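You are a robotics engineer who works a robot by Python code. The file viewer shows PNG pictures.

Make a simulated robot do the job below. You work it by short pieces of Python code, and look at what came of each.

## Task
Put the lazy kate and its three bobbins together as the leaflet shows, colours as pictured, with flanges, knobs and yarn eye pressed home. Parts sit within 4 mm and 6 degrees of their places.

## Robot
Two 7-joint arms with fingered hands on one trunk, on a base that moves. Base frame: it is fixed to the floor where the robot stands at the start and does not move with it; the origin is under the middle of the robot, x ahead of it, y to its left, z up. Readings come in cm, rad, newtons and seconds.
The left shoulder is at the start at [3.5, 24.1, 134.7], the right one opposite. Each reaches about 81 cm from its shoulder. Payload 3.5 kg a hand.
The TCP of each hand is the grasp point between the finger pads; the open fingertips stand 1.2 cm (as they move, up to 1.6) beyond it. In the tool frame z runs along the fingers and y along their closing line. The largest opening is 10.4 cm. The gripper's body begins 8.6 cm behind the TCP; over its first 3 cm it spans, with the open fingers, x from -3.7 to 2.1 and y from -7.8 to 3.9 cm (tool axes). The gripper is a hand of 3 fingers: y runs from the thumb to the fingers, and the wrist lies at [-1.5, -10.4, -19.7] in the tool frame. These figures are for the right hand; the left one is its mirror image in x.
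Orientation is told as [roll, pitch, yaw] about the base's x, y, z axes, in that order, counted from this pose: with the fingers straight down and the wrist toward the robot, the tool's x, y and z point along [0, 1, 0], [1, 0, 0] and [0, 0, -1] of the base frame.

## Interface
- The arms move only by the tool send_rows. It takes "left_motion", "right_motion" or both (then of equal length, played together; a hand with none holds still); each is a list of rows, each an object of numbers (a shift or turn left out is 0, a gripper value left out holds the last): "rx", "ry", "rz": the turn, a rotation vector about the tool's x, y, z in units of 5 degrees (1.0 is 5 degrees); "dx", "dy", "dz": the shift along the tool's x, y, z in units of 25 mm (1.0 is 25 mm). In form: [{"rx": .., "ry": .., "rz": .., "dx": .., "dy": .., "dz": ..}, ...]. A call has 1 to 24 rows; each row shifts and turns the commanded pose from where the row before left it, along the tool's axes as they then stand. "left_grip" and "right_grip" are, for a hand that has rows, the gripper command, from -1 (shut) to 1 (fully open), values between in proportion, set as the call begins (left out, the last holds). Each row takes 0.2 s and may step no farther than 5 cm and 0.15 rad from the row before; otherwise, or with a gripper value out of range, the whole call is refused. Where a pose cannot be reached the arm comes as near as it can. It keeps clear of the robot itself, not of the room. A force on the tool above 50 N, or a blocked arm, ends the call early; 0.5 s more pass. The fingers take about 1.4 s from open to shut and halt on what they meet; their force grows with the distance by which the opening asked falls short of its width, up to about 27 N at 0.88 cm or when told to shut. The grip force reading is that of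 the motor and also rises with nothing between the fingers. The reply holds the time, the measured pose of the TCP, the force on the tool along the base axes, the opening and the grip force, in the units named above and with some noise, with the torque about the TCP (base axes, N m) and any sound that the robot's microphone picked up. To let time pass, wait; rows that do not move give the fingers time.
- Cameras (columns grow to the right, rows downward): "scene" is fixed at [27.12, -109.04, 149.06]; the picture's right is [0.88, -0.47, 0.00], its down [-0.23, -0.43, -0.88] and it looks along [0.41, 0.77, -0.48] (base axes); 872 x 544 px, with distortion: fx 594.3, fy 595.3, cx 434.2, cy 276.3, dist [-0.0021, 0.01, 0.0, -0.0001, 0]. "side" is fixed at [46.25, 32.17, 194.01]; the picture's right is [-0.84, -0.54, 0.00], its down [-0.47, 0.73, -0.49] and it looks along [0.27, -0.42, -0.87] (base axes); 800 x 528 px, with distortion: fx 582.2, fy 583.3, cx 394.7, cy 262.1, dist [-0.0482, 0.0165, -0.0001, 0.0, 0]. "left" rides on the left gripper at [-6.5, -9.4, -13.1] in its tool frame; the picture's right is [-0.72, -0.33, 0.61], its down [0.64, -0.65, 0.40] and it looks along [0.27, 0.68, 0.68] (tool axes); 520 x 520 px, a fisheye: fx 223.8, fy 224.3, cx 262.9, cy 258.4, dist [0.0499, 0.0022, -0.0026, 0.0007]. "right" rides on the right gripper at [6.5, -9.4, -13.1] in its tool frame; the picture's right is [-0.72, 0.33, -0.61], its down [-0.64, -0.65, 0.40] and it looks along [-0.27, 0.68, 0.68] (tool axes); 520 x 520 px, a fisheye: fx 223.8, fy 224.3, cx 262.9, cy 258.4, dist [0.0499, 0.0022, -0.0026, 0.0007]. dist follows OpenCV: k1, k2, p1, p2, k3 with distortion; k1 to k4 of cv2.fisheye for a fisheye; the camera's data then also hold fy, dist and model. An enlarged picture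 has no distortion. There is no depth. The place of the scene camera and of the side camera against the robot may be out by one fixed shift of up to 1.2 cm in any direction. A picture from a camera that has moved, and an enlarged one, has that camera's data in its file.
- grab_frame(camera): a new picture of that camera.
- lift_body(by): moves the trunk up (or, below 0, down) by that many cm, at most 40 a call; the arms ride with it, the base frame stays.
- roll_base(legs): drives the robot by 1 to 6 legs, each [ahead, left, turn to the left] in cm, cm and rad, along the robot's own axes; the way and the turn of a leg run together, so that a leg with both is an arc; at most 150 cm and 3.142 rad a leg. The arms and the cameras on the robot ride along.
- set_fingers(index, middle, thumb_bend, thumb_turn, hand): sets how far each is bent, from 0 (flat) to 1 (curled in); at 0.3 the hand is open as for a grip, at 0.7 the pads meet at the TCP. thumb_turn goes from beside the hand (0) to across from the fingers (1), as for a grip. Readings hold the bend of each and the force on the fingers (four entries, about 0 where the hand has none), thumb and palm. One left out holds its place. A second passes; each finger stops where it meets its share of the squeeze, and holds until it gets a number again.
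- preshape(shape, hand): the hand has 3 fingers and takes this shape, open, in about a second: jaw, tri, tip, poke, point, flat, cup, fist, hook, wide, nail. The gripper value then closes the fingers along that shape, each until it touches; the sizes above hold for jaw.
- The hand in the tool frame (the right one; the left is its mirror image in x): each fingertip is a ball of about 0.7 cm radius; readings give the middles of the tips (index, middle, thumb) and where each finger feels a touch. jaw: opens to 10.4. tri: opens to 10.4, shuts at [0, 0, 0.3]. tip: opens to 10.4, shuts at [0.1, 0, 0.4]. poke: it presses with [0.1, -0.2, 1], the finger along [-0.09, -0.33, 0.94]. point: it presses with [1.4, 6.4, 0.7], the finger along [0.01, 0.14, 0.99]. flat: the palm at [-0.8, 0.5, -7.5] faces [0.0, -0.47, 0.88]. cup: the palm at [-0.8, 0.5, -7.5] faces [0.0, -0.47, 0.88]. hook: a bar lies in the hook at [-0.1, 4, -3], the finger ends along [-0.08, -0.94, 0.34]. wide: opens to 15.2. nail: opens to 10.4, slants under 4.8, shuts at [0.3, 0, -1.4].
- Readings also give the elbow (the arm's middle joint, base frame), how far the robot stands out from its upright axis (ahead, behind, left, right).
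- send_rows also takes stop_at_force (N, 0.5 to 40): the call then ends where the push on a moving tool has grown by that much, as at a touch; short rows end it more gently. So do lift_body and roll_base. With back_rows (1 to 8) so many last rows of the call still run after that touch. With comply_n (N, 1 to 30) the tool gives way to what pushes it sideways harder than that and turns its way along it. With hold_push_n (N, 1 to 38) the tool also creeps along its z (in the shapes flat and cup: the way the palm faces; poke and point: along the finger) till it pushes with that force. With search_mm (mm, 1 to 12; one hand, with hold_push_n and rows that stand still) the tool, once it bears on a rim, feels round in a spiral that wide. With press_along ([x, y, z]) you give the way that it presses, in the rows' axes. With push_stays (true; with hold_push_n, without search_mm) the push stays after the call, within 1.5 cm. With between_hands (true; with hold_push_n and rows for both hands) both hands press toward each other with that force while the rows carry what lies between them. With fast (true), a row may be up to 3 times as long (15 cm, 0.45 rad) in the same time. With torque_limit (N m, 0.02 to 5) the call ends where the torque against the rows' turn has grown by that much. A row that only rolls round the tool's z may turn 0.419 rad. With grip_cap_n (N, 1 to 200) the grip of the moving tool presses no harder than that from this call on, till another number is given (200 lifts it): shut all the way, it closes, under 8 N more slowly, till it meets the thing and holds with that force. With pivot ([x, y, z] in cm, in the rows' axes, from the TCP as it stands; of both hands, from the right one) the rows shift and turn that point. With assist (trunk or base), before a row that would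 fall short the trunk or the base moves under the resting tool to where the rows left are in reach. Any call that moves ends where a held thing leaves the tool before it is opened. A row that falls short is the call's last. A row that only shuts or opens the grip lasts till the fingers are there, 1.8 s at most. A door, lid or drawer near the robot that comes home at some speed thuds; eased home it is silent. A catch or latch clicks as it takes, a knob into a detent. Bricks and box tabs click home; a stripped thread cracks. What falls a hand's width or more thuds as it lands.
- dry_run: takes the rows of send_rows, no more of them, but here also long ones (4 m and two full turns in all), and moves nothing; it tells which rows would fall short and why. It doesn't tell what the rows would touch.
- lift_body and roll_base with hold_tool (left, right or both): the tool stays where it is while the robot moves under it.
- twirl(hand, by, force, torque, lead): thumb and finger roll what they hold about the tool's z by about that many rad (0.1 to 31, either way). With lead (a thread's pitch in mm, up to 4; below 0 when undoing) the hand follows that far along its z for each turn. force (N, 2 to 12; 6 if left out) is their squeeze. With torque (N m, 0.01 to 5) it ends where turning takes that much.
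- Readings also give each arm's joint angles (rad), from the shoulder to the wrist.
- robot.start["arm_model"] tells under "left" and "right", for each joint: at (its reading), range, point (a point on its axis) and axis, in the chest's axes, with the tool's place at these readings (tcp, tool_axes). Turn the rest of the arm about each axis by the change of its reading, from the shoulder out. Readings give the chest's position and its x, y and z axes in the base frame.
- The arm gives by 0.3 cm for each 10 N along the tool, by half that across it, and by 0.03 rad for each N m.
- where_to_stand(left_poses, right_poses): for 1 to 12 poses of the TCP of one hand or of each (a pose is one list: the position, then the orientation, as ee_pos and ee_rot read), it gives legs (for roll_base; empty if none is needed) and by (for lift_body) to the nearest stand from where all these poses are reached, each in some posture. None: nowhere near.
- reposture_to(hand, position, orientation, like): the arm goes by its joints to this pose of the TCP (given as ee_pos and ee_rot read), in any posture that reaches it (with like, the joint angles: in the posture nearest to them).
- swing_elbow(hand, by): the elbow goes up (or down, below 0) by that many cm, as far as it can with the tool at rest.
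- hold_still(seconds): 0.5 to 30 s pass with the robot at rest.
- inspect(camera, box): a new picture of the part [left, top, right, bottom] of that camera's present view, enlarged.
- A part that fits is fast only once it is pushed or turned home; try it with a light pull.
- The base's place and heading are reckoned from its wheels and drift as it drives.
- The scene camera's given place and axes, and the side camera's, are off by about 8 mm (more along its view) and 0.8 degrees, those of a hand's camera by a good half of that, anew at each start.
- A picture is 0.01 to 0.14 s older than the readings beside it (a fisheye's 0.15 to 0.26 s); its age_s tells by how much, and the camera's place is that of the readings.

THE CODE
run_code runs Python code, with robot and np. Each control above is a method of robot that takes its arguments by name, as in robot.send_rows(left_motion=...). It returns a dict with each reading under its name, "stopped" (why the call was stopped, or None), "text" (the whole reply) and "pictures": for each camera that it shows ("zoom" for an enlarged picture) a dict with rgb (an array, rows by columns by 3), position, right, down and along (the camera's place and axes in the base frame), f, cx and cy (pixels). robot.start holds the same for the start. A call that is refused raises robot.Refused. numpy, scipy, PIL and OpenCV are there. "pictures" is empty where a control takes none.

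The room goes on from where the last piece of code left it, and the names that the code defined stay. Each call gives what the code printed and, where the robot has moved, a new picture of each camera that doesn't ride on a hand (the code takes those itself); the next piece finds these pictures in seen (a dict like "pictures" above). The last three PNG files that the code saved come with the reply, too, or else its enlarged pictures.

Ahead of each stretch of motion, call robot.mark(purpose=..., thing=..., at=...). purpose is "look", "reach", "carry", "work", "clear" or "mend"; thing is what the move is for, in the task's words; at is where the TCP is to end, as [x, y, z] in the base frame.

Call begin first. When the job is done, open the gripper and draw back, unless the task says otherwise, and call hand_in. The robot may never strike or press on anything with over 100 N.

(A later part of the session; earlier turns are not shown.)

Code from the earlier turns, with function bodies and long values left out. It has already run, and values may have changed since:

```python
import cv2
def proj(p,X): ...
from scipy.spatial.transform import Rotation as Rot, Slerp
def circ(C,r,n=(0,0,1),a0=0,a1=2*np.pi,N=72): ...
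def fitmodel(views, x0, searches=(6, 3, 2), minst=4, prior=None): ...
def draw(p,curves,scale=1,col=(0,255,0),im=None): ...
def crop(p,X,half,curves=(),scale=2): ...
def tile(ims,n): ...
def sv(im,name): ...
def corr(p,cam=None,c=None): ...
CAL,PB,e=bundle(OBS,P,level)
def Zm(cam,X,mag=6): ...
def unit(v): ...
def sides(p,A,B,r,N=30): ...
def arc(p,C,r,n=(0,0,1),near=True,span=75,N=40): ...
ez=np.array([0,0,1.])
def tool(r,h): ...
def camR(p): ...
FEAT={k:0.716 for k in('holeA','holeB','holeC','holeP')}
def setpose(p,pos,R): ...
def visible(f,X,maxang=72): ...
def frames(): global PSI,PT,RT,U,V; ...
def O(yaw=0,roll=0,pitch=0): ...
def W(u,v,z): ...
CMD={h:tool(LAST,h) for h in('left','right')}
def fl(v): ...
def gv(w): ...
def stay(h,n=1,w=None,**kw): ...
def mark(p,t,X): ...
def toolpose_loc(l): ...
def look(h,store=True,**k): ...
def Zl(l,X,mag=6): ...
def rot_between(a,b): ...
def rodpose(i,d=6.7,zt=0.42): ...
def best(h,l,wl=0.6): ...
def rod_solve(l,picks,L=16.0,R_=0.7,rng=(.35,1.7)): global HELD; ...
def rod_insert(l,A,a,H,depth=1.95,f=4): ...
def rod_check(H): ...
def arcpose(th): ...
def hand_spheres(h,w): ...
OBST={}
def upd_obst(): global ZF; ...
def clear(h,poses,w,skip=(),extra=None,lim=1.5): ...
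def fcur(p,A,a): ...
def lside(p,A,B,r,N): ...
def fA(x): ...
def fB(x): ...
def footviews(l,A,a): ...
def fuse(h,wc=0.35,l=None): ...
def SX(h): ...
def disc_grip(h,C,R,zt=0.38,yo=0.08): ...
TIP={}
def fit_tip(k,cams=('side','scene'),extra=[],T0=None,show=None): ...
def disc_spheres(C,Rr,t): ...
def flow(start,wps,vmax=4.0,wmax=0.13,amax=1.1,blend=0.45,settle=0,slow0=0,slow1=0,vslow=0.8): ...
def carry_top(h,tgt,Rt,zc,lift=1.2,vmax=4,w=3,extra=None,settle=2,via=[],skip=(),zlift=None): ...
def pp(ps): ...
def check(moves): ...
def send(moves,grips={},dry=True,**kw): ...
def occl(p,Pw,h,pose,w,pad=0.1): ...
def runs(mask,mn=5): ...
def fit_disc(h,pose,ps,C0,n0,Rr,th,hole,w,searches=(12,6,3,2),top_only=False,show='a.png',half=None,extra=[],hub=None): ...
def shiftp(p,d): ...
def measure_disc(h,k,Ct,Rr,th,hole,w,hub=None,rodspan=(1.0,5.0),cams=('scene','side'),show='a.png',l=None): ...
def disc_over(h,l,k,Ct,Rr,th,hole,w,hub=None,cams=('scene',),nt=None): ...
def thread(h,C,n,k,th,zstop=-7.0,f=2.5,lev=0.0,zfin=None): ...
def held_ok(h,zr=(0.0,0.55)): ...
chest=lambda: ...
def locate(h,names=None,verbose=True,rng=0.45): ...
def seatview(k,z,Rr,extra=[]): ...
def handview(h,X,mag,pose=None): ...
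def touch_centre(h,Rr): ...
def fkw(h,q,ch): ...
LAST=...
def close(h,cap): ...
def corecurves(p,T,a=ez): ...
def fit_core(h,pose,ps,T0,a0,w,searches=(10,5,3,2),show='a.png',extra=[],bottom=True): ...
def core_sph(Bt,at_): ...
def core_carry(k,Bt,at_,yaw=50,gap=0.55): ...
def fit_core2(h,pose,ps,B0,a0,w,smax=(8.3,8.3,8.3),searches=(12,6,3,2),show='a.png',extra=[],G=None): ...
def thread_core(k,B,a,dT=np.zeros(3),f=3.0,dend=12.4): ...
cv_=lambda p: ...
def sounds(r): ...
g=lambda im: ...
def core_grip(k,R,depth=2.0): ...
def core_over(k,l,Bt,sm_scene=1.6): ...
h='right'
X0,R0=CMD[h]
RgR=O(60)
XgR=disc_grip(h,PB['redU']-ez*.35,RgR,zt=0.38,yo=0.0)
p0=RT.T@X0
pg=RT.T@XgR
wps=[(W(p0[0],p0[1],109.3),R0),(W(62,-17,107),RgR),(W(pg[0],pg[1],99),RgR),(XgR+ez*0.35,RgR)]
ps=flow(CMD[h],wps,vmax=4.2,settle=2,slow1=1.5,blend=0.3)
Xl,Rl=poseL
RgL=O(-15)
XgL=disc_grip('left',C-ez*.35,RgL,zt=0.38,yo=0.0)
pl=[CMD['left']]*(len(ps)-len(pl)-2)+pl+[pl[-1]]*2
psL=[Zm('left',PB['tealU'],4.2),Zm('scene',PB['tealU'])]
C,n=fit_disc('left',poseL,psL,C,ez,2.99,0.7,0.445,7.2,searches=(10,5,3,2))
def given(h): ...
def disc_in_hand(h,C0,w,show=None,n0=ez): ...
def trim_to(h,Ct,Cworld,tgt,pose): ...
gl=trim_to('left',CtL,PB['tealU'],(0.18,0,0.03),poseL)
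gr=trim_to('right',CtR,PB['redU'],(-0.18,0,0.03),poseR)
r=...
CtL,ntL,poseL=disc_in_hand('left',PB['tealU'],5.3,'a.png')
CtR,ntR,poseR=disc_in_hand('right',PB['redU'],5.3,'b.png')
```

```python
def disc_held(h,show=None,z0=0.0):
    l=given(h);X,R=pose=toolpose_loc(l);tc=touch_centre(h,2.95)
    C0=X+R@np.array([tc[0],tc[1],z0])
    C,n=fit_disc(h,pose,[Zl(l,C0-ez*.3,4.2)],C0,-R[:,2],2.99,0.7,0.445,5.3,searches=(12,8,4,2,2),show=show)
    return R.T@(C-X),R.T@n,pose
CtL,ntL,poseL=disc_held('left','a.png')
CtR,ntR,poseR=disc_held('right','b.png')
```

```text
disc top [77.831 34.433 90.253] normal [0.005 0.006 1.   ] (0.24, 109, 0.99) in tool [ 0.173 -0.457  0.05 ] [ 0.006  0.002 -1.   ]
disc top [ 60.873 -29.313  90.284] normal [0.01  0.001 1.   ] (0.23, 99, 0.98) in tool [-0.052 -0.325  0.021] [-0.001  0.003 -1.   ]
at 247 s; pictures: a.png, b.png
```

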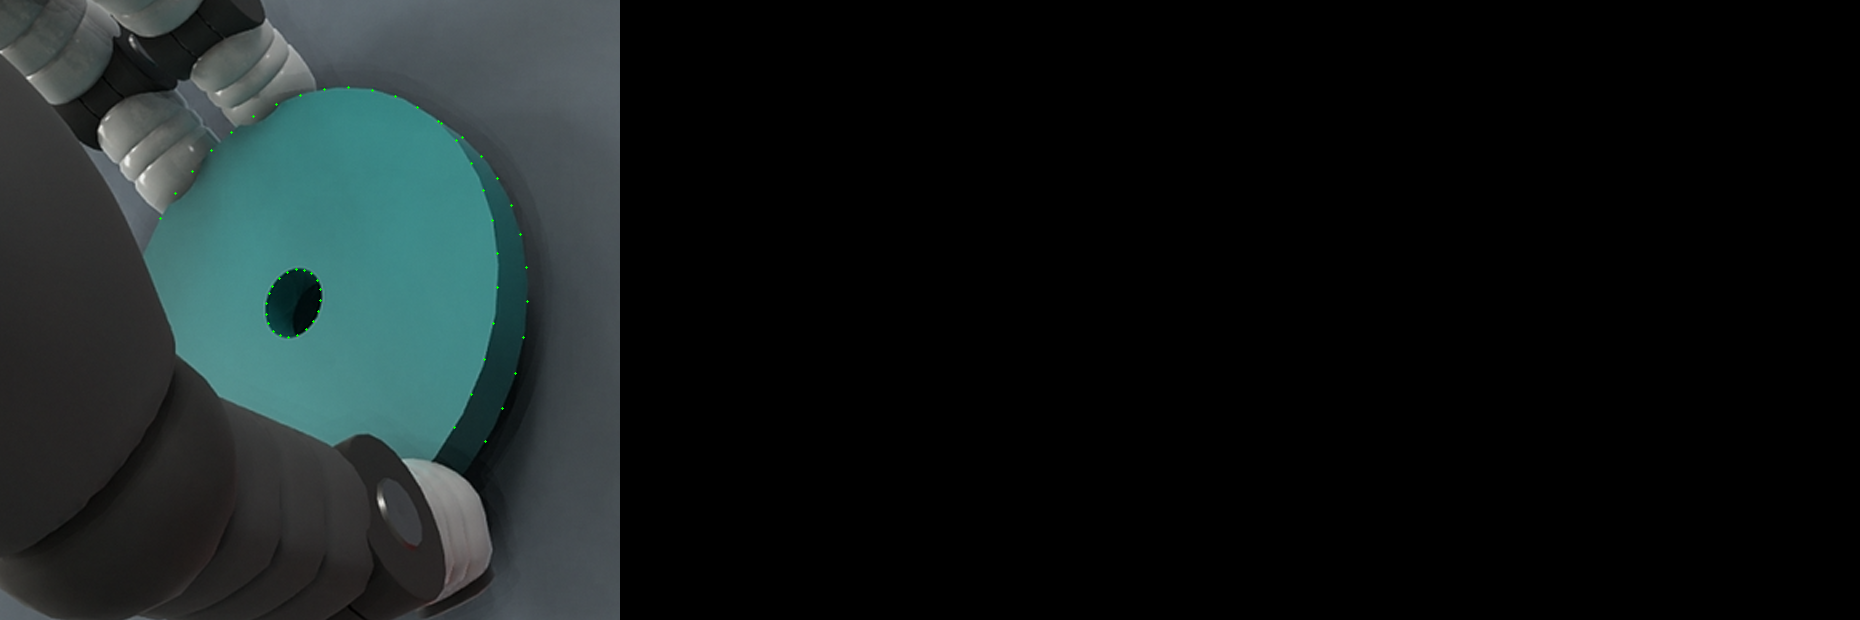

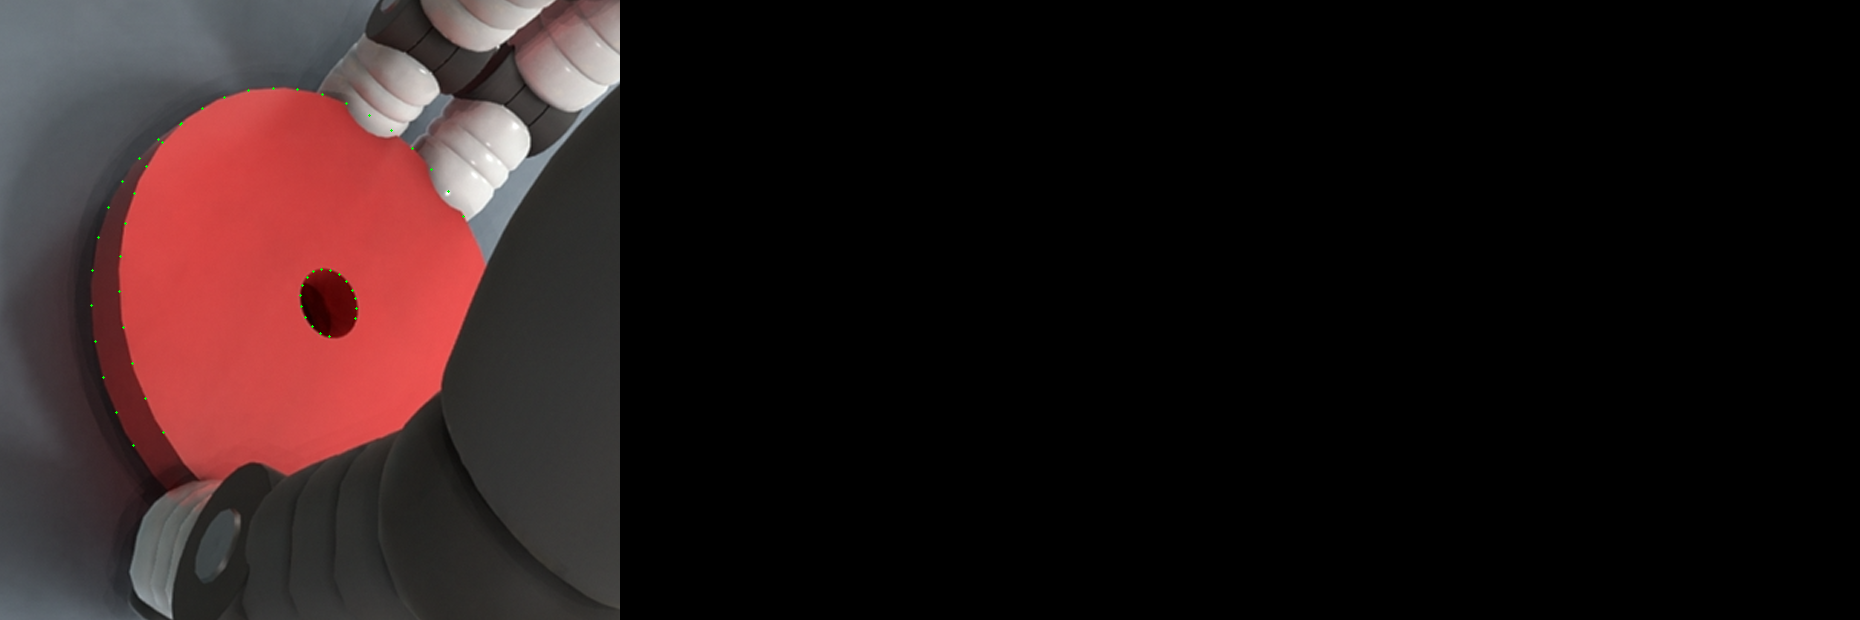

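```python
def cyl_hidden(p,Pw,cyls,pad=0.08):
    o=p['position'];m=np.zeros(len(Pw),bool);t=np.linspace(0.002,0.6,240)[:,None,None]
    Q=Pw[None]+(o-Pw)[None]*t
    far=(np.linalg.norm(Q-Pw[None],axis=2)>0.35)
    for (C,r_,z0,z1) in cyls:
        m|=((np.linalg.norm(Q[...,:2]-C[:2],axis=2)<r_+pad)&(Q[...,2]>C[2]+z0)&(Q[...,2]<C[2]+z1+pad)&far).any(0)
    return m
def cyls_now(): return [(PB[c],r_,z0,z1) for k,(c,r_,z0,z1) in OBST.items() if c.startswith('hole')]
LM={'holeP':(PB['holeP'].copy(),0.725+0.0)}
def fit_lm(k,z,Rr):
    C0=PB[k]+ez*z;vs=[]
    for c in('scene','side'):
        p=Zm(c,C0);cv=arc(p,C0,Rr,span=178,N=120);m=~cyl_hidden(p,cv,cyls_now())
        idx=runs(m);vs.append((p,lambda x,p=p,idx=idx:(lambda cv:[cv[i] for i in idx])(arc(p,x,Rr,span=178,N=120))))
    x,q=fitmodel(vs,C0,searches=(5,3,2),minst=2.5);print(k,RT.T@(x-PB[k]),q);return x
for k in('holeA','holeB','holeC'): LM['fl'+k[-1]]=(fit_lm(k,1.9,2.99),2.99)
print(FEAT)
def locate2(h,w,extra_cyl=[],show=None,names=None):
    l=given(h);pose=toolpose_loc(l);vs=[]
    for k in (names or LM):
        C0,Rr=LM[k]
        if not visible(l['full'],C0): continue
        p=Zl(l,C0,6 if Rr<2 else 5);cv=arc(p,C0,Rr,span=178,N=120)
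        m=~cyl_hidden(p,cv,cyls_now()+extra_cyl)&~occl(p,cv,h,pose,w)
        uv=proj(p,cv);H_,W_=p['rgb'].shape[:2];m&=(uv[:,0]>16)&(uv[:,0]<W_-16)&(uv[:,1]>16)&(uv[:,1]<H_-16)
        if m.sum()<20: continue
        idx=runs(m);vs.append((p,lambda x,cv=cv,idx=idx:[cv[i]+x[:3]+np.cross(x[3:],cv[i]-l['pos']) for i in idx]))
    x,q=fitmodel(vs,np.zeros(6),searches=(12,7,4,2,2),minst=2.5,prior=lambda x:np.r_[x[:3]*3,x[3:]*1500])
    dR=Rot.from_rotvec(-x[3:]).as_matrix()
    l2=dict(l);l2['pos']=l['pos']-x[:3];l2['R']=dR@l['R'];l2['full']=setpose(l['full'],l2['pos'],l2['R']);l2['ob']=[0]*len(vs)
    X,R=toolpose_loc(l2)
    print('locate2',len(vs),q,'shift',RT.T@-x[:3],(x[3:]*1000).round(1),'TCP',RT.T@X,'minus reading',RT.T@(X-tool(LAST,h)[0]),'minus CMD',RT.T@(X-CMD[h][0]))
    if show: sv(tile([cv2.resize(draw(p,[c[::2] for c in f(x)],1),(480,480)) for p,f in vs],4),show)
    return l2
h='right';fuse(h);X0,R0=CMD[h]
def up_sph(Ct): return np.vstack([disc_spheres(Ct+[0,0,.35],2.99,.35),disc_spheres(Ct+[0,0,1.1],2.0,.4)])
Rt=O(60);Xh=TIP['holeC']+ez*2.0-Rt@CtR;p0=RT.T@X0;ph=RT.T@Xh
wps=[(W(p0[0]+.3,p0[1],p0[2]+7),R0),(W(62,-15,109),Rt),(W(ph[0],ph[1]-.3,ph[2]+1.4),Rt),(Xh,Rt)]
ps=flow(CMD[h],wps,vmax=4.0,settle=2,slow0=1.0,slow1=0.8)
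print(len(ps),ph);clear(h,ps,5.2,extra=up_sph(CtR))
mark('carry','red upper flange',Xh)
r=send({h:ps}); print(r['stopped']);held_ok(h)
X,R=CMD[h]
l=locate2(h,5.2,extra_cyl=[(X+R@CtR,3,-1.5,0)],show='b.png')
C,n=disc_over(h,l,'holeC',CtR,2.99,0.7,0.445,5.3,cams=('scene','side'))
```

```text
holeA [-0.017 -0.056  1.895] (0.2, 175, 0.94)
holeB [ 0.013 -0.036  1.906] (0.36, 176, 0.88)
holeC [ 0.064 -0.001  1.914] (0.3, 150, 0.81)
{'holeP': np.float64(0.7232897732172946), 'yelU': np.float64(0.4454899301519929)}
18 [ 59.984  -3.102 107.662]
clearance right {'rodC': (0.48, 15, [-0.1, -0.3, 1.1]), 'floor': (0.24, 0, [-1.6, 0.0, 1.1])}
   off [ 0.152  0.062 -0.032] [ 1.2 -1.9 -2.2]
right t 250.5 stop None uvz [ 60.136  -3.04  107.63 ] rpy [-0.1 -0.1 59.9] F [ 0.274 -0.543 -0.6  ] T [-0.029 -0.009  0.   ] w 4.94 gf 10.2
   tips [[0.65, 2.84, 0.38], [-1.11, 2.87, 0.43], [-0.03, -3.76, 0.35]] ff [6.0, 3.8, 0.0, 0.1, 9.6, 0.0] q [1.517, 0.627, -1.494, 2.231, 1.127, -1.091, 0.628]
   >> left_mean force: [-0.33, 0.35, 0.11]
   >> left_touch: [[-0.52, 2.48, 0.4], [1.0, 2.35, 0.4], [0.04, -3.18, 0.34]]
   >> right_mean force: [-0.61, -0.36, 0.21]
   >> right_touch: [[0.49, 2.41, 0.33], [-0.86, 2.23, 0.4], [0.11, -3.35, 0.33]]
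   >> right joints allow a turn about the tool's z of: [2.269, -3.491]
None
locate2 4 (0.25, 415, 0.88) shift [-0.113  0.181  0.204] [ 3.1 -1.3  2.3] TCP [ 60.173  -3.021 107.698] minus reading [0.037 0.019 0.068] minus CMD [0.189 0.081 0.036]
disc top [ 60.019  -3.359 107.588] normal [0.014 0.004 1.   ] (0.43, 306, 0.78) in tool [-0.037 -0.37   0.109] [-0.012  0.011 -1.   ]
top-tip [0.153 0.05  1.947]
at 251 s; pictures: scene, side, b.png, a.png
```

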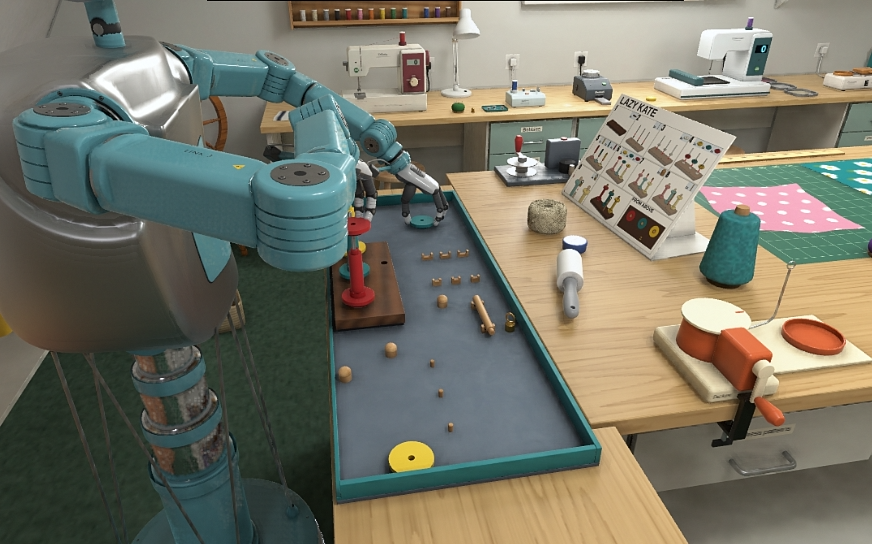

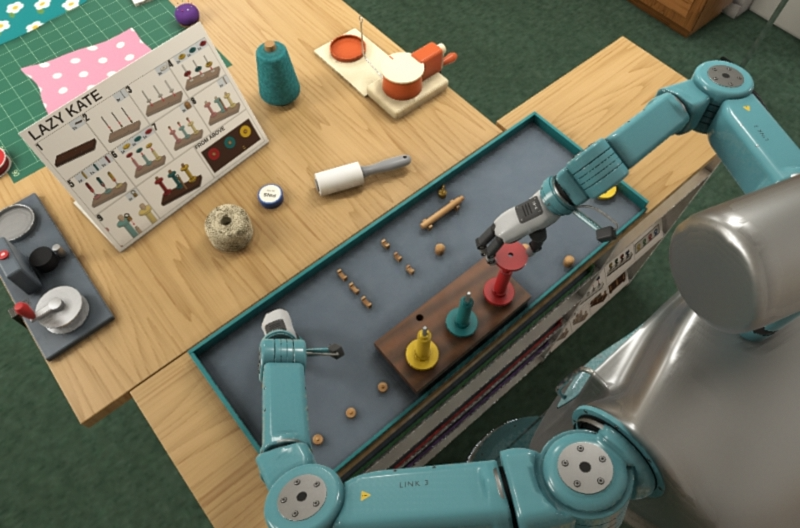

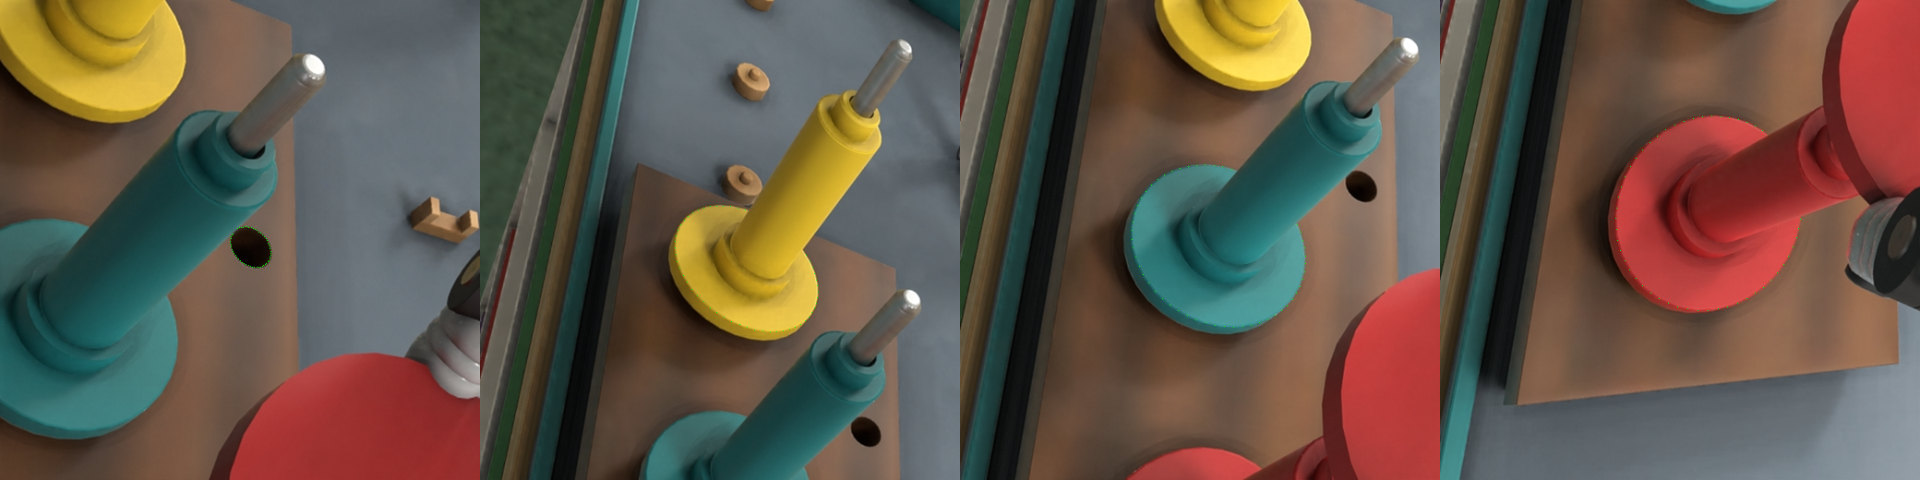

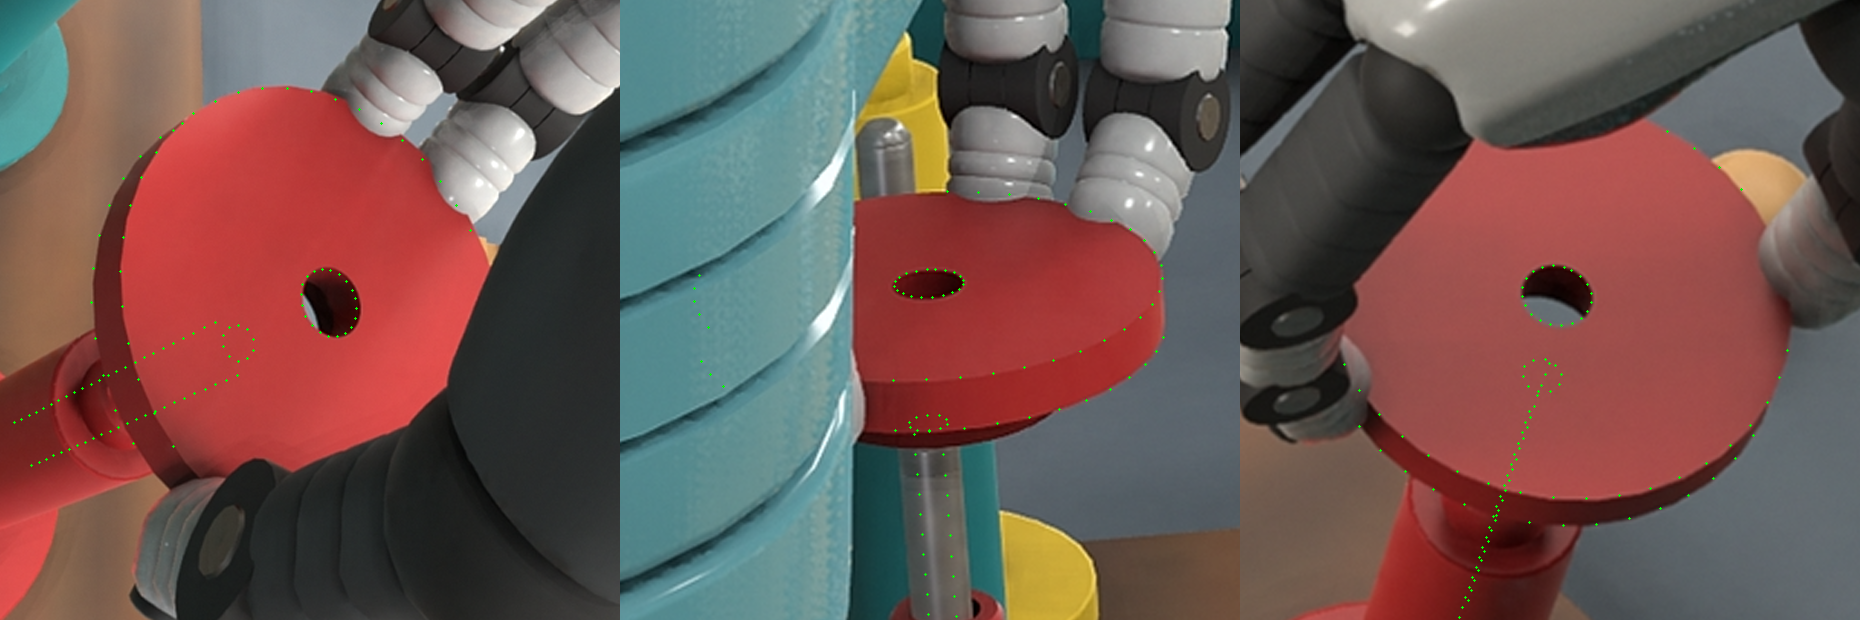

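```python
def thread_up(h,C,n,k,f=3.5,dend=4.0,dT=np.zeros(3)):
    X,R=CMD[h];T=TIP[k]+dT;a=unit(T-PB[k]);Cb=C-n*1.5
    dR=rot_between(n,a);R1_=dR@R;off=dR@(X-Cb)
    ds=[0.3,0.0,-0.4,-0.7,-0.95,-1.2,-1.45,-1.8,-2.2,-2.55,-2.8,-3.05,-3.3,-3.55,-3.8,-dend]
    ps=[(T+a*d+off,R1_) for d in ds]
    mark('carry','upper flange',ps[-1][0])
    r=send({h:ps},stop_at_force=f)
    print('flange top above board',(tool(r,h)[0]-off-PB[k])@ez+1.5,sounds(r))
    return r,off
def upview(h,k,zt=11.9,name='a.png'):
    Hh=PB[k];a=unit(TIP[k]-Hh);Cc=Hh+a*zt
    cv=lambda p:[arc(p,Cc,2.99,span=178,N=60),arc(p,Cc-a*.7,2.99,span=80,N=30),arc(p,Hh+a*10.4,1.19,span=85,N=20),circ(TIP[k],.25,N=10)]
    ps=[Zm(h,Cc,4.2),Zm('scene',Cc),Zm('side',Cc)]
    ims=[]
    for p in ps:
        hp=np.linalg.norm(np.diff(proj(p,[Cc,Cc+p['right']]),axis=0))*4.2
        ims.append(cv2.resize(crop(p,Cc-ez*.4,hp,cv(p),320/hp),(640,640)))
    sv(tile(ims,3),name)
r,off=thread_up(h,C,n,'holeC')
upview(h,'holeC')
```

```text
right t 254.3 stop stopped in row 16 (right hand): the force on the tool changed by as much as was asked; the commanded pose now lies on the row's line, as far along as the tool got uvz [ 60.115  -3.141 103.49 ] rpy [-0.7 -0.4 60. ] F [ 1.103 -0.18   1.7  ] T [-0.029 -0.009 -0.02 ] w 5.02 gf 10.5
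   tips [[0.44, 2.8, 0.42], [-1.13, 2.7, 0.32], [0.11, -3.89, 0.26]] ff [7.0, 5.3, 0.0, 0.1, 10.9, 0.0] q [1.442, 0.63, -1.564, 2.229, 0.986, -1.042, 0.648]
   >> left_touch: [[-0.5, 2.51, 0.38], [1.09, 2.38, 0.37], [-0.02, -3.38, 0.32]]
   >> right_touch: [[0.45, 2.51, 0.33], [-0.94, 2.29, 0.29], [0.23, -3.28, 0.32]]
   >> right joints allow a turn about the tool's z of: [2.269, -3.491]
   >> heard: snap
   >> stopped in row 16 (right hand): the force on the tool changed by as much as was asked; the commanded pose now lies on the row's line, as far along as the tool got
flange top above board 11.718756822181405 ['heard: snap']
at 254 s; pictures: scene, side, a.png
```

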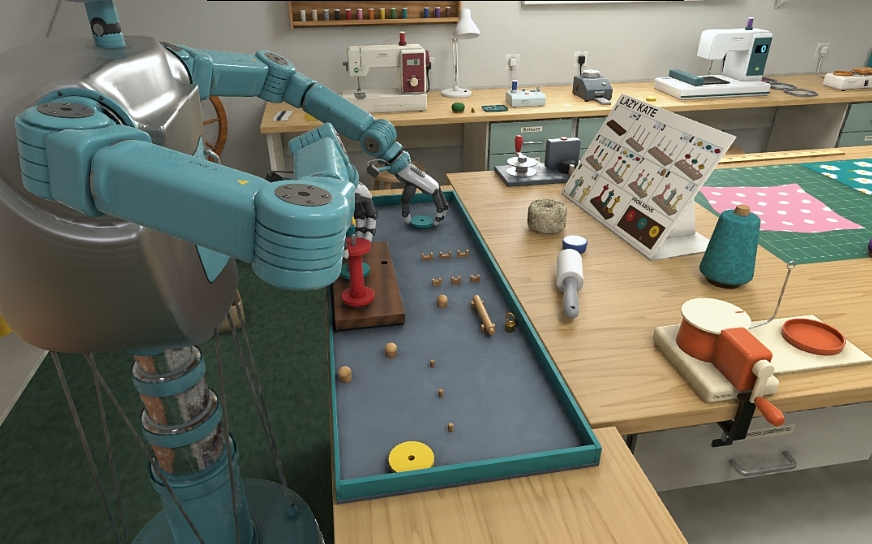

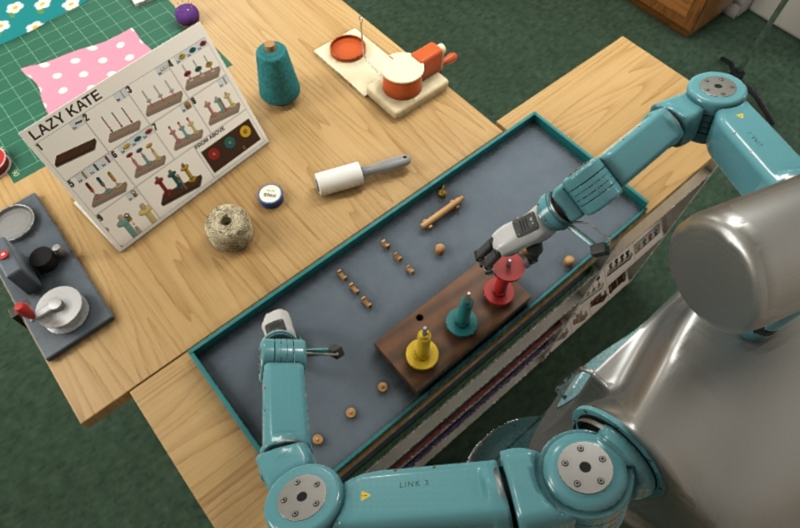

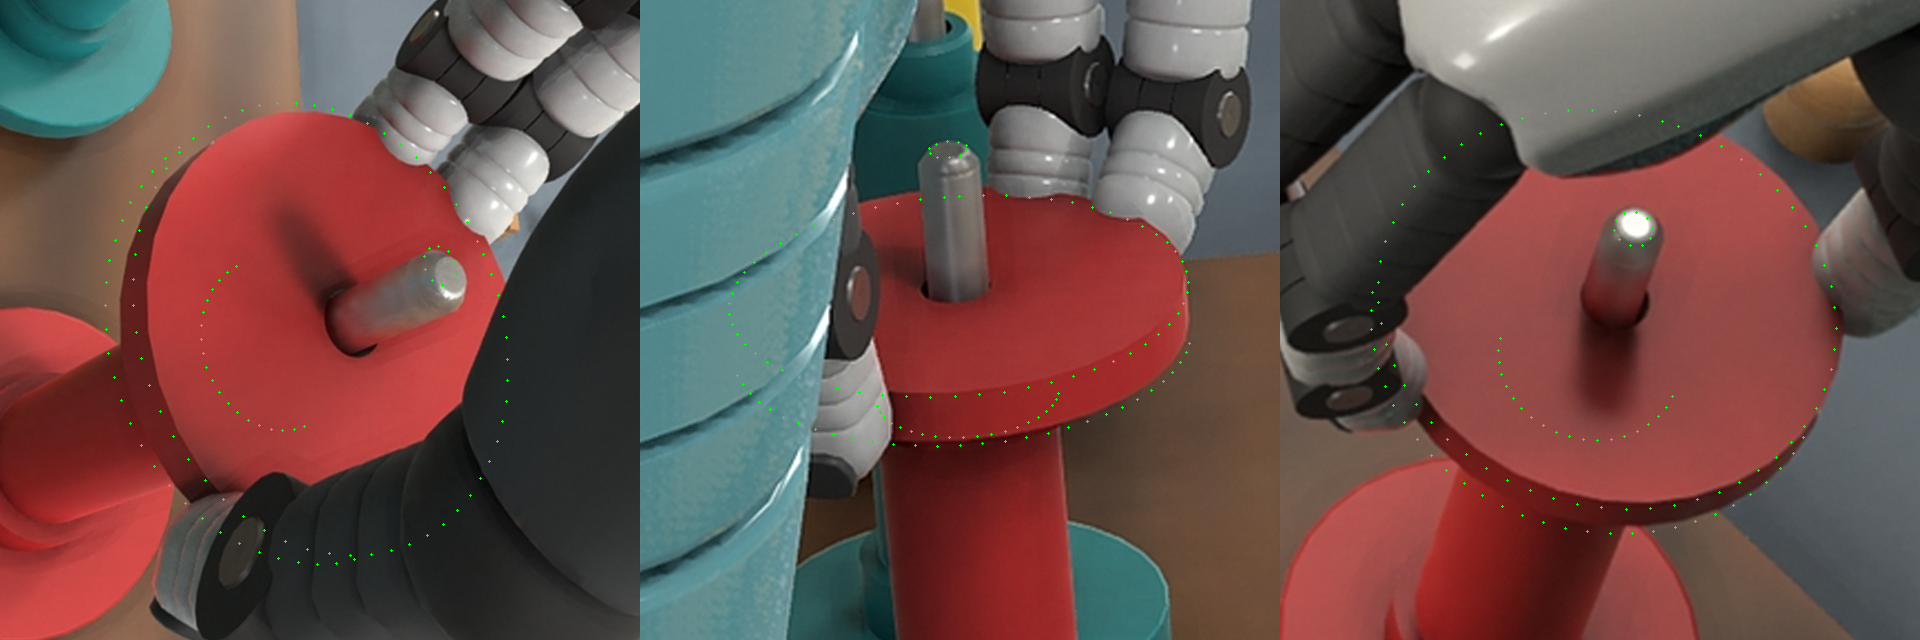

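```python
h='right'
X0,R0=CMD[h]
mark('clear','red upper flange',X0)
r=stay(h,1,w=7.6)
OBST['upC']=('holeC',3,10.4,11.95)
fuse(h);X0,R0=CMD[h]
RgR=O(12);XgR=disc_grip(h,PB['yelU']-ez*.35,RgR,zt=0.38,yo=-0.15)
p0=RT.T@X0;pg=RT.T@XgR
wps=[(W(p0[0],p0[1],109.3),R0),(W(64,-24,107),O(45)),(W(pg[0],pg[1],98),RgR),(XgR+ez*0.35,RgR)]
ps=flow(CMD[h],wps,vmax=4.3,settle=2,slow1=1.5,blend=0.3)
clear(h,ps,7.8)
fuse('left');Xl,Rl=CMD['left'];p0=RT.T@Xl
RtL=O(-50);XhL=TIP['holeB']+ez*2.0-RtL@CtL;ph=RT.T@XhL
wl=[(W(p0[0]-.3,p0[1]-.3,p0[2]+6),Rl),(W(69,19,109.3),O(-35)),(W(ph[0]+.4,ph[1]+.3,ph[2]+1.4),RtL),(XhL,RtL)]
pl=flow(CMD['left'],wl,vmax=3.6,settle=2,slow0=1.0,slow1=0.8)
clear('left',pl,5.2,extra=up_sph(CtL))
print(len(ps),len(pl))
n_=max(len(ps),len(pl));pl=[CMD['left']]*(n_-len(pl))+pl;ps=ps+[ps[-1]]*(n_-len(ps))
print(min(np.linalg.norm(a_[0]-b_[0]) for a_,b_ in zip(ps,pl)))
mark('carry','teal upper flange',XhL)
r=send({h:ps,'left':pl}); print(r['stopped']);held_ok('left')
X,R=CMD['left']
ll=locate2('left',5.2,extra_cyl=[(X+R@CtL,3,-1.5,0)],show='b.png')
C,n=disc_over('left',ll,'holeB',CtL,2.99,0.7,0.445,5.3,cams=('scene','side'))
```

```text
off [-0.044 -0.129  0.04 ] [0. 0. 0.]
right t 255.5 stop None uvz [ 60.072  -3.27  103.53 ] rpy [-0.7 -0.4 60. ] F [ 0.012  0.632 -0.2  ] T [ 0.018 -0.026  0.02 ] w 7.77 gf 0.1
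   tips [[0.56, 4.43, 0.45], [-1.11, 4.52, 0.37], [0.0, -4.74, 0.2]] ff [0.1, 0.1, 0.0, 0.0, 0.1, 0.1] q [1.44, 0.63, -1.564, 2.229, 0.984, -1.042, 0.649]
   >> left_mean force: [0.15, 0.02, 0.19]
   >> left_touch: [[-0.58, 2.55, 0.4], [1.08, 2.37, 0.42], [0.07, -3.35, 0.3]]
   >> right_mean force: [0.11, 0.07, 1.21]
   >> right joints allow a turn about the tool's z of: [2.269, -3.491]
clearance right {'yelU': (0.71, 20, [0.0, -4.7, 0.2]), 'upC': (0.48, 0, [0.0, -4.7, 0.2]), 'floor': (0.71, 20, [-1.1, 4.6, 0.4]), 'rightrim': (1.45, 22, [0.0, -4.7, -0.6])}
clearance left {'rodB': (0.51, 19, [0.2, -0.5, 1.1]), 'floor': (0.29, 0, [0.7, 1.1, 1.1])}
23 20
43.63311920683612
   off [-0.067 -0.042 -0.037] [0.1 4.1 0.6]
right t 260.2 stop None uvz [ 64.242 -41.028  90.6  ] rpy [ 0.1  0.2 12. ] F [ 0.751 -0.394 -0.7  ] T [ 0.022 -0.004  0.   ] w 7.69 gf 0.1
   tips [[0.56, 4.43, 0.45], [-1.11, 4.52, 0.37], [-0.08, -4.51, 0.33]] ff [0.0, 0.0, 0.0, 0.0, 0.0, 0.0] q [1.122, 1.464, -1.667, 1.951, 0.771, -0.471, 0.738]
   >> left_mean force: [0.06, 0.04, -0.4]
   >> left_touch: [[-0.63, 2.48, 0.43], [1.24, 2.39, 0.48], [0.07, -3.21, 0.34]]
   >> right_mean force: [-0.04, -0.16, -0.27]
   >> left joints allow a turn about the tool's z of: [3.665, -2.094]
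   >> right joints allow a turn about the tool's z of: [2.618, 0.0]
   off [-0.026  0.041  0.158] [ 1.   3.5 -3.3]
left t 260.2 stop None uvz [ 60.12    5.921 107.89 ] rpy [ -0.1   0.2 -50.2] F [-0.948  0.019  0.6  ] T [ 0.035 -0.01  -0.01 ] w 4.91 gf 10.0
   tips [[-0.77, 2.91, 0.35], [1.24, 2.9, 0.41], [0.01, -3.77, 0.3]] ff [5.1, 4.1, 0.0, 0.1, 9.7, 0.1] q [1.656, 0.813, -1.637, 2.363, 1.089, -1.04, 0.815]
   >> left_mean force: [0.06, 0.04, -0.4]
   >> left_touch: [[-0.63, 2.48, 0.43], [1.24, 2.39, 0.48], [0.07, -3.21, 0.34]]
   >> right_mean force: [-0.04, -0.16, -0.27]
   >> left joints allow a turn about the tool's z of: [3.665, -2.094]
   >> right joints allow a turn about the tool's z of: [2.618, 0.0]
None
locate2 4 (0.26, 414, 0.92) shift [-0.106 -0.     0.128] [ 5.7 -0.1  1.3] TCP [ 59.985   5.908 107.877] minus reading [-0.135 -0.013 -0.013] minus CMD [-0.161  0.029  0.145]
disc top [ 59.899   6.353 107.719] normal [0.018 0.013 1.   ] (0.22, 223, 0.91) in tool [ 0.219 -0.397  0.155] [ 0.016  0.004 -1.   ]
top-tip [-0.086  0.011  2.037]
at 260 s; pictures: scene, side, b.png, a.png
```

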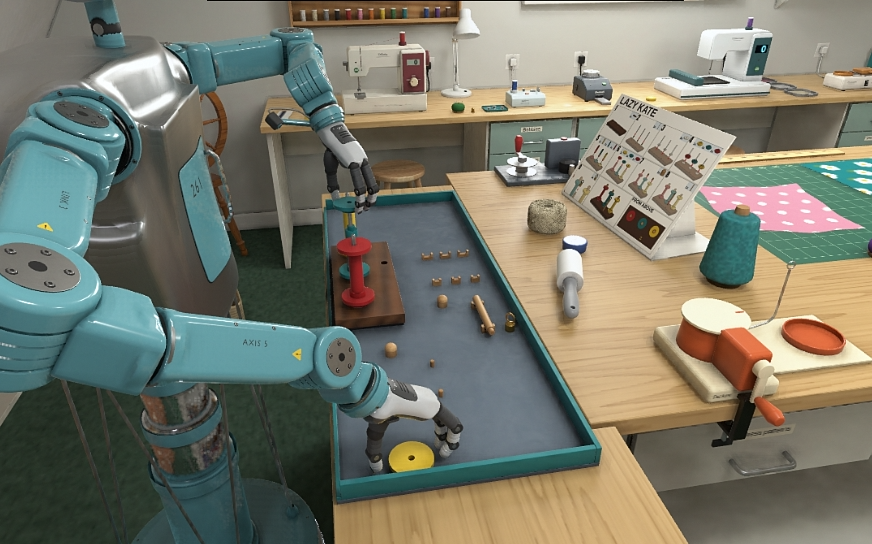

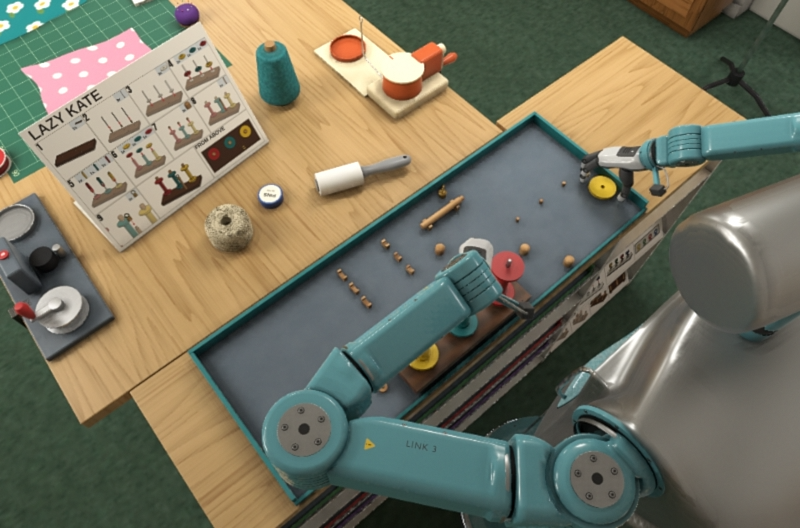

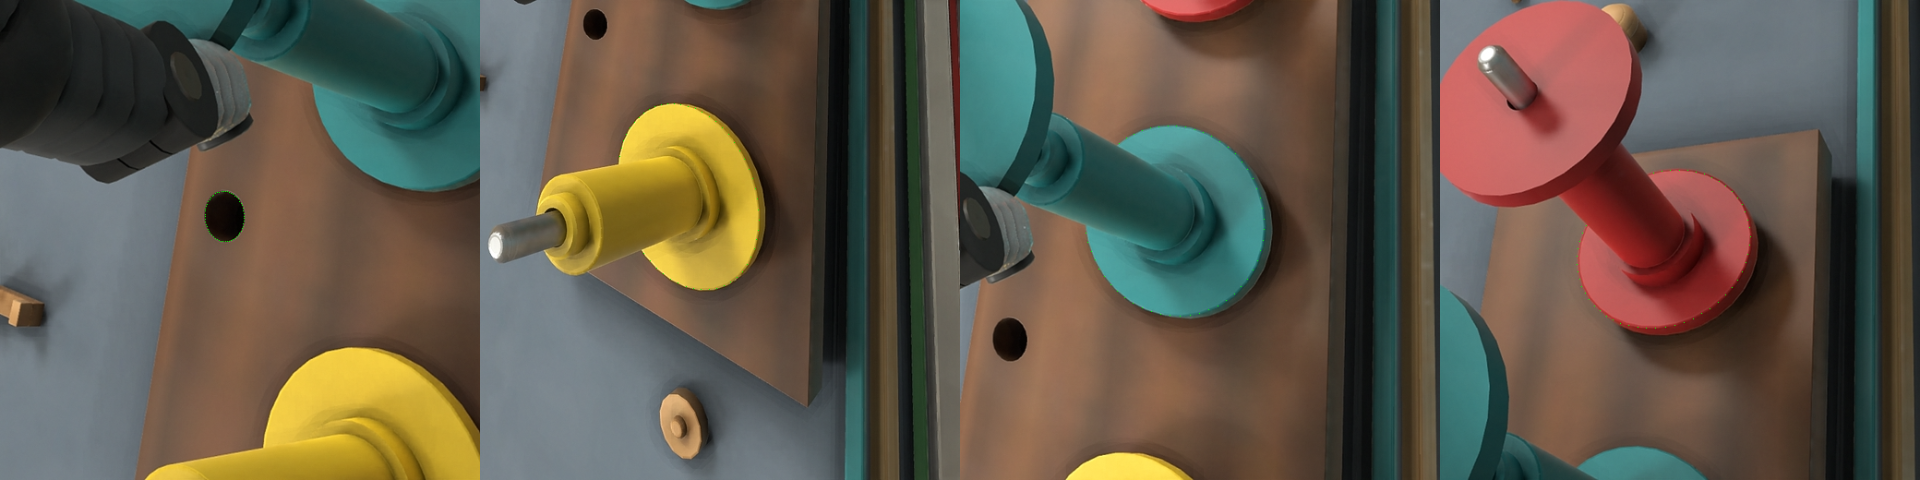

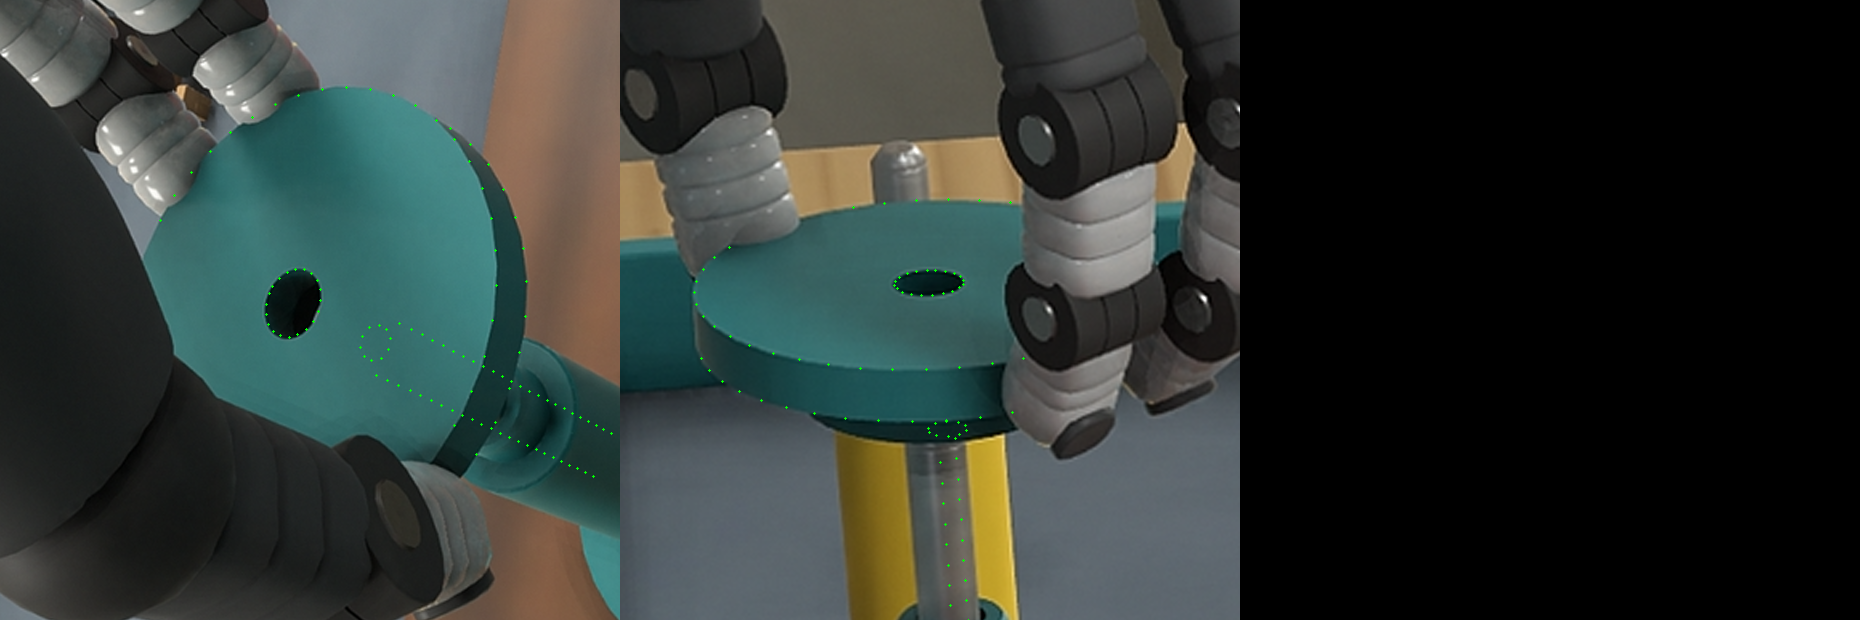

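```python
def refit_axis(k,h,l,w,held_cyl,zr=(11.5,13.3),show='a.png'):
    Hh=PB[k];pose=toolpose_loc(l);cy=[c for c in cyls_now() if np.linalg.norm(c[0]-Hh)>1]+held_cyl
    ps=[Zl(l,Hh+ez*9,5),Zm('scene',Hh+ez*11),Zm('side',Hh+ez*9)]
    def curves(x,p):
        a=unit(np.array([x[0],x[1],14.]))
        return sides(p,Hh+a*zr[0],Hh+a*zr[1],.397,20)+sides(p,Hh+a*5,Hh+a*10.1,1.19,30)
    x0=(TIP[k]-Hh)[:2];vs=[]
    for p in ps:
        idx=[]
        for j,c in enumerate(curves(x0,p)):
            m=~occl(p,c,h,pose,w)&~cyl_hidden(p,c,cy)
            uv=proj(p,c);H_,W_=p['rgb'].shape[:2];m&=(uv[:,0]>14)&(uv[:,0]<W_-14)&(uv[:,1]>14)&(uv[:,1]<H_-14)
            idx+=[(j,r_) for r_ in runs(m)]
        if idx: vs.append((p,lambda x,p=p,idx=idx:(lambda cs:[cs[j][r_] for j,r_ in idx])(curves(x,p))))
    x,q=fitmodel(vs,x0,searches=(8,5,3,2),minst=2.5)
    print(k,'old',RT.T@np.r_[x0,0],'new',RT.T@np.r_[x,0],q)
    TIP[k]=Hh+np.r_[x,14.]
    sv(tile([cv2.resize(crop(p,Hh+ez*10,170,f(x),2),(640,640)) for p,f in vs],3),show)
refit_axis('holeB','left',ll,5.2,[(C,3,-.7,0),(C,2,-1.5,0)])
print(RT.T@(C-TIP['holeB']))
```

```text
holeB old [ 0.124 -0.182  0.   ] new [-0.06  -0.025  0.   ] (0.3, 112, 0.77)
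[ 0.098 -0.146  2.046]
at 260 s; pictures: a.png
```

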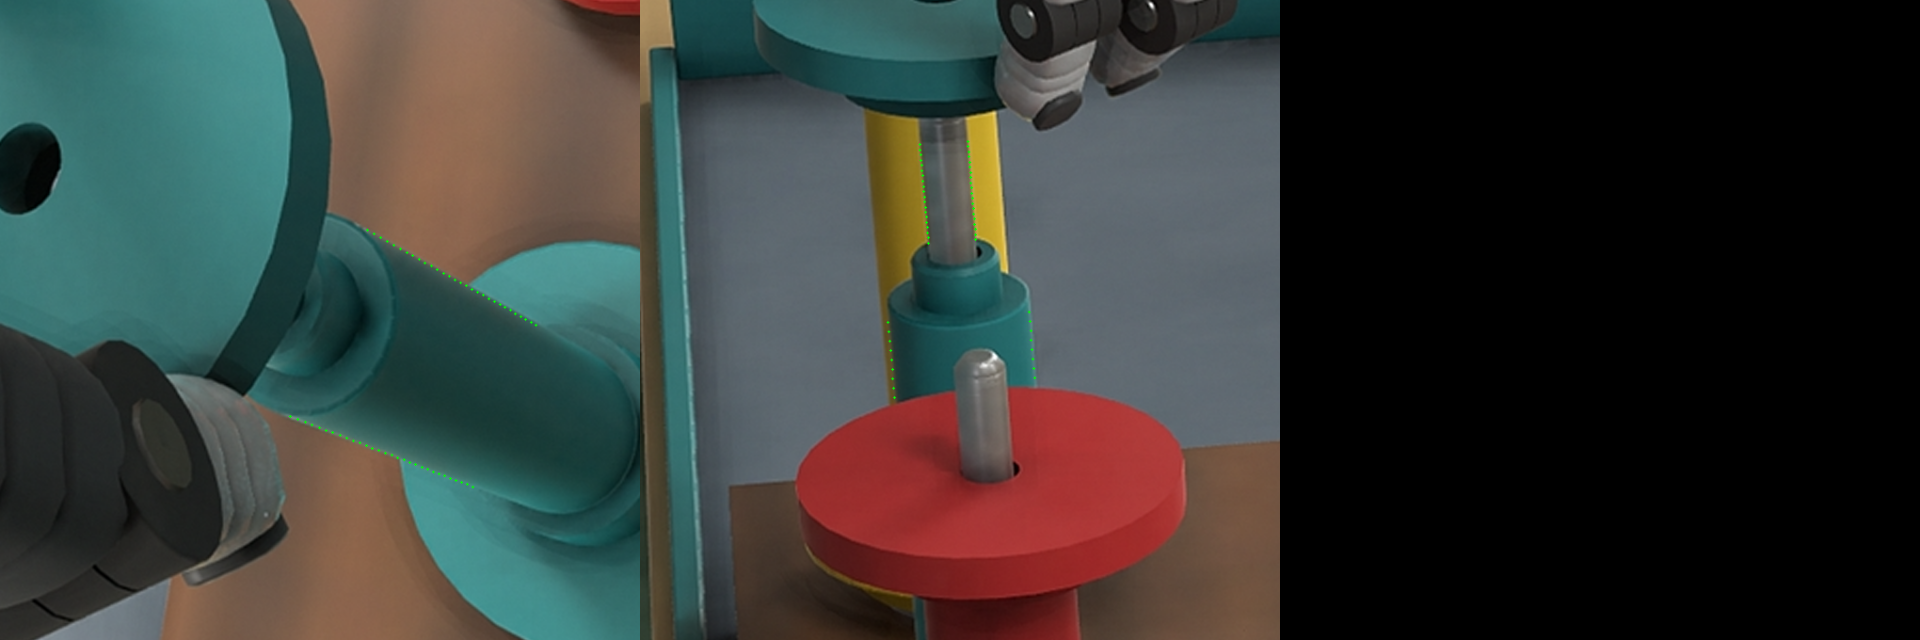

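```python
r,off=thread_up('left',C,n,'holeB',f=5,dend=4.15)
upview('left','holeB')
```

```text
left t 263.9 stop stopped in row 16 (left hand): the force on the tool changed by as much as was asked; the commanded pose now lies on the row's line, as far along as the tool got uvz [ 60.05    6.213 103.74 ] rpy [  1.6  -0.1 -50.1] F [ 0.643 -1.056  1.3  ] T [-0.009  0.029  0.   ] w 4.97 gf 9.9
   tips [[-0.77, 2.91, 0.35], [1.12, 2.86, 0.37], [0.01, -3.77, 0.3]] ff [5.3, 5.2, 0.0, 0.0, 10.4, 0.0] q [1.55, 0.803, -1.689, 2.361, 0.902, -1.031, 0.848]
   >> left_touch: [[-0.7, 2.48, 0.44], [1.16, 2.4, 0.42], [0.09, -3.27, 0.38]]
   >> left joints allow a turn about the tool's z of: [3.84, -1.92]
   >> heard: snap
   >> stopped in row 16 (left hand): the force on the tool changed by as much as was asked; the commanded pose now lies on the row's line, as far along as the tool got
flange top above board 11.914073281773668 ['heard: snap']
at 264 s; pictures: scene, side, a.png
```

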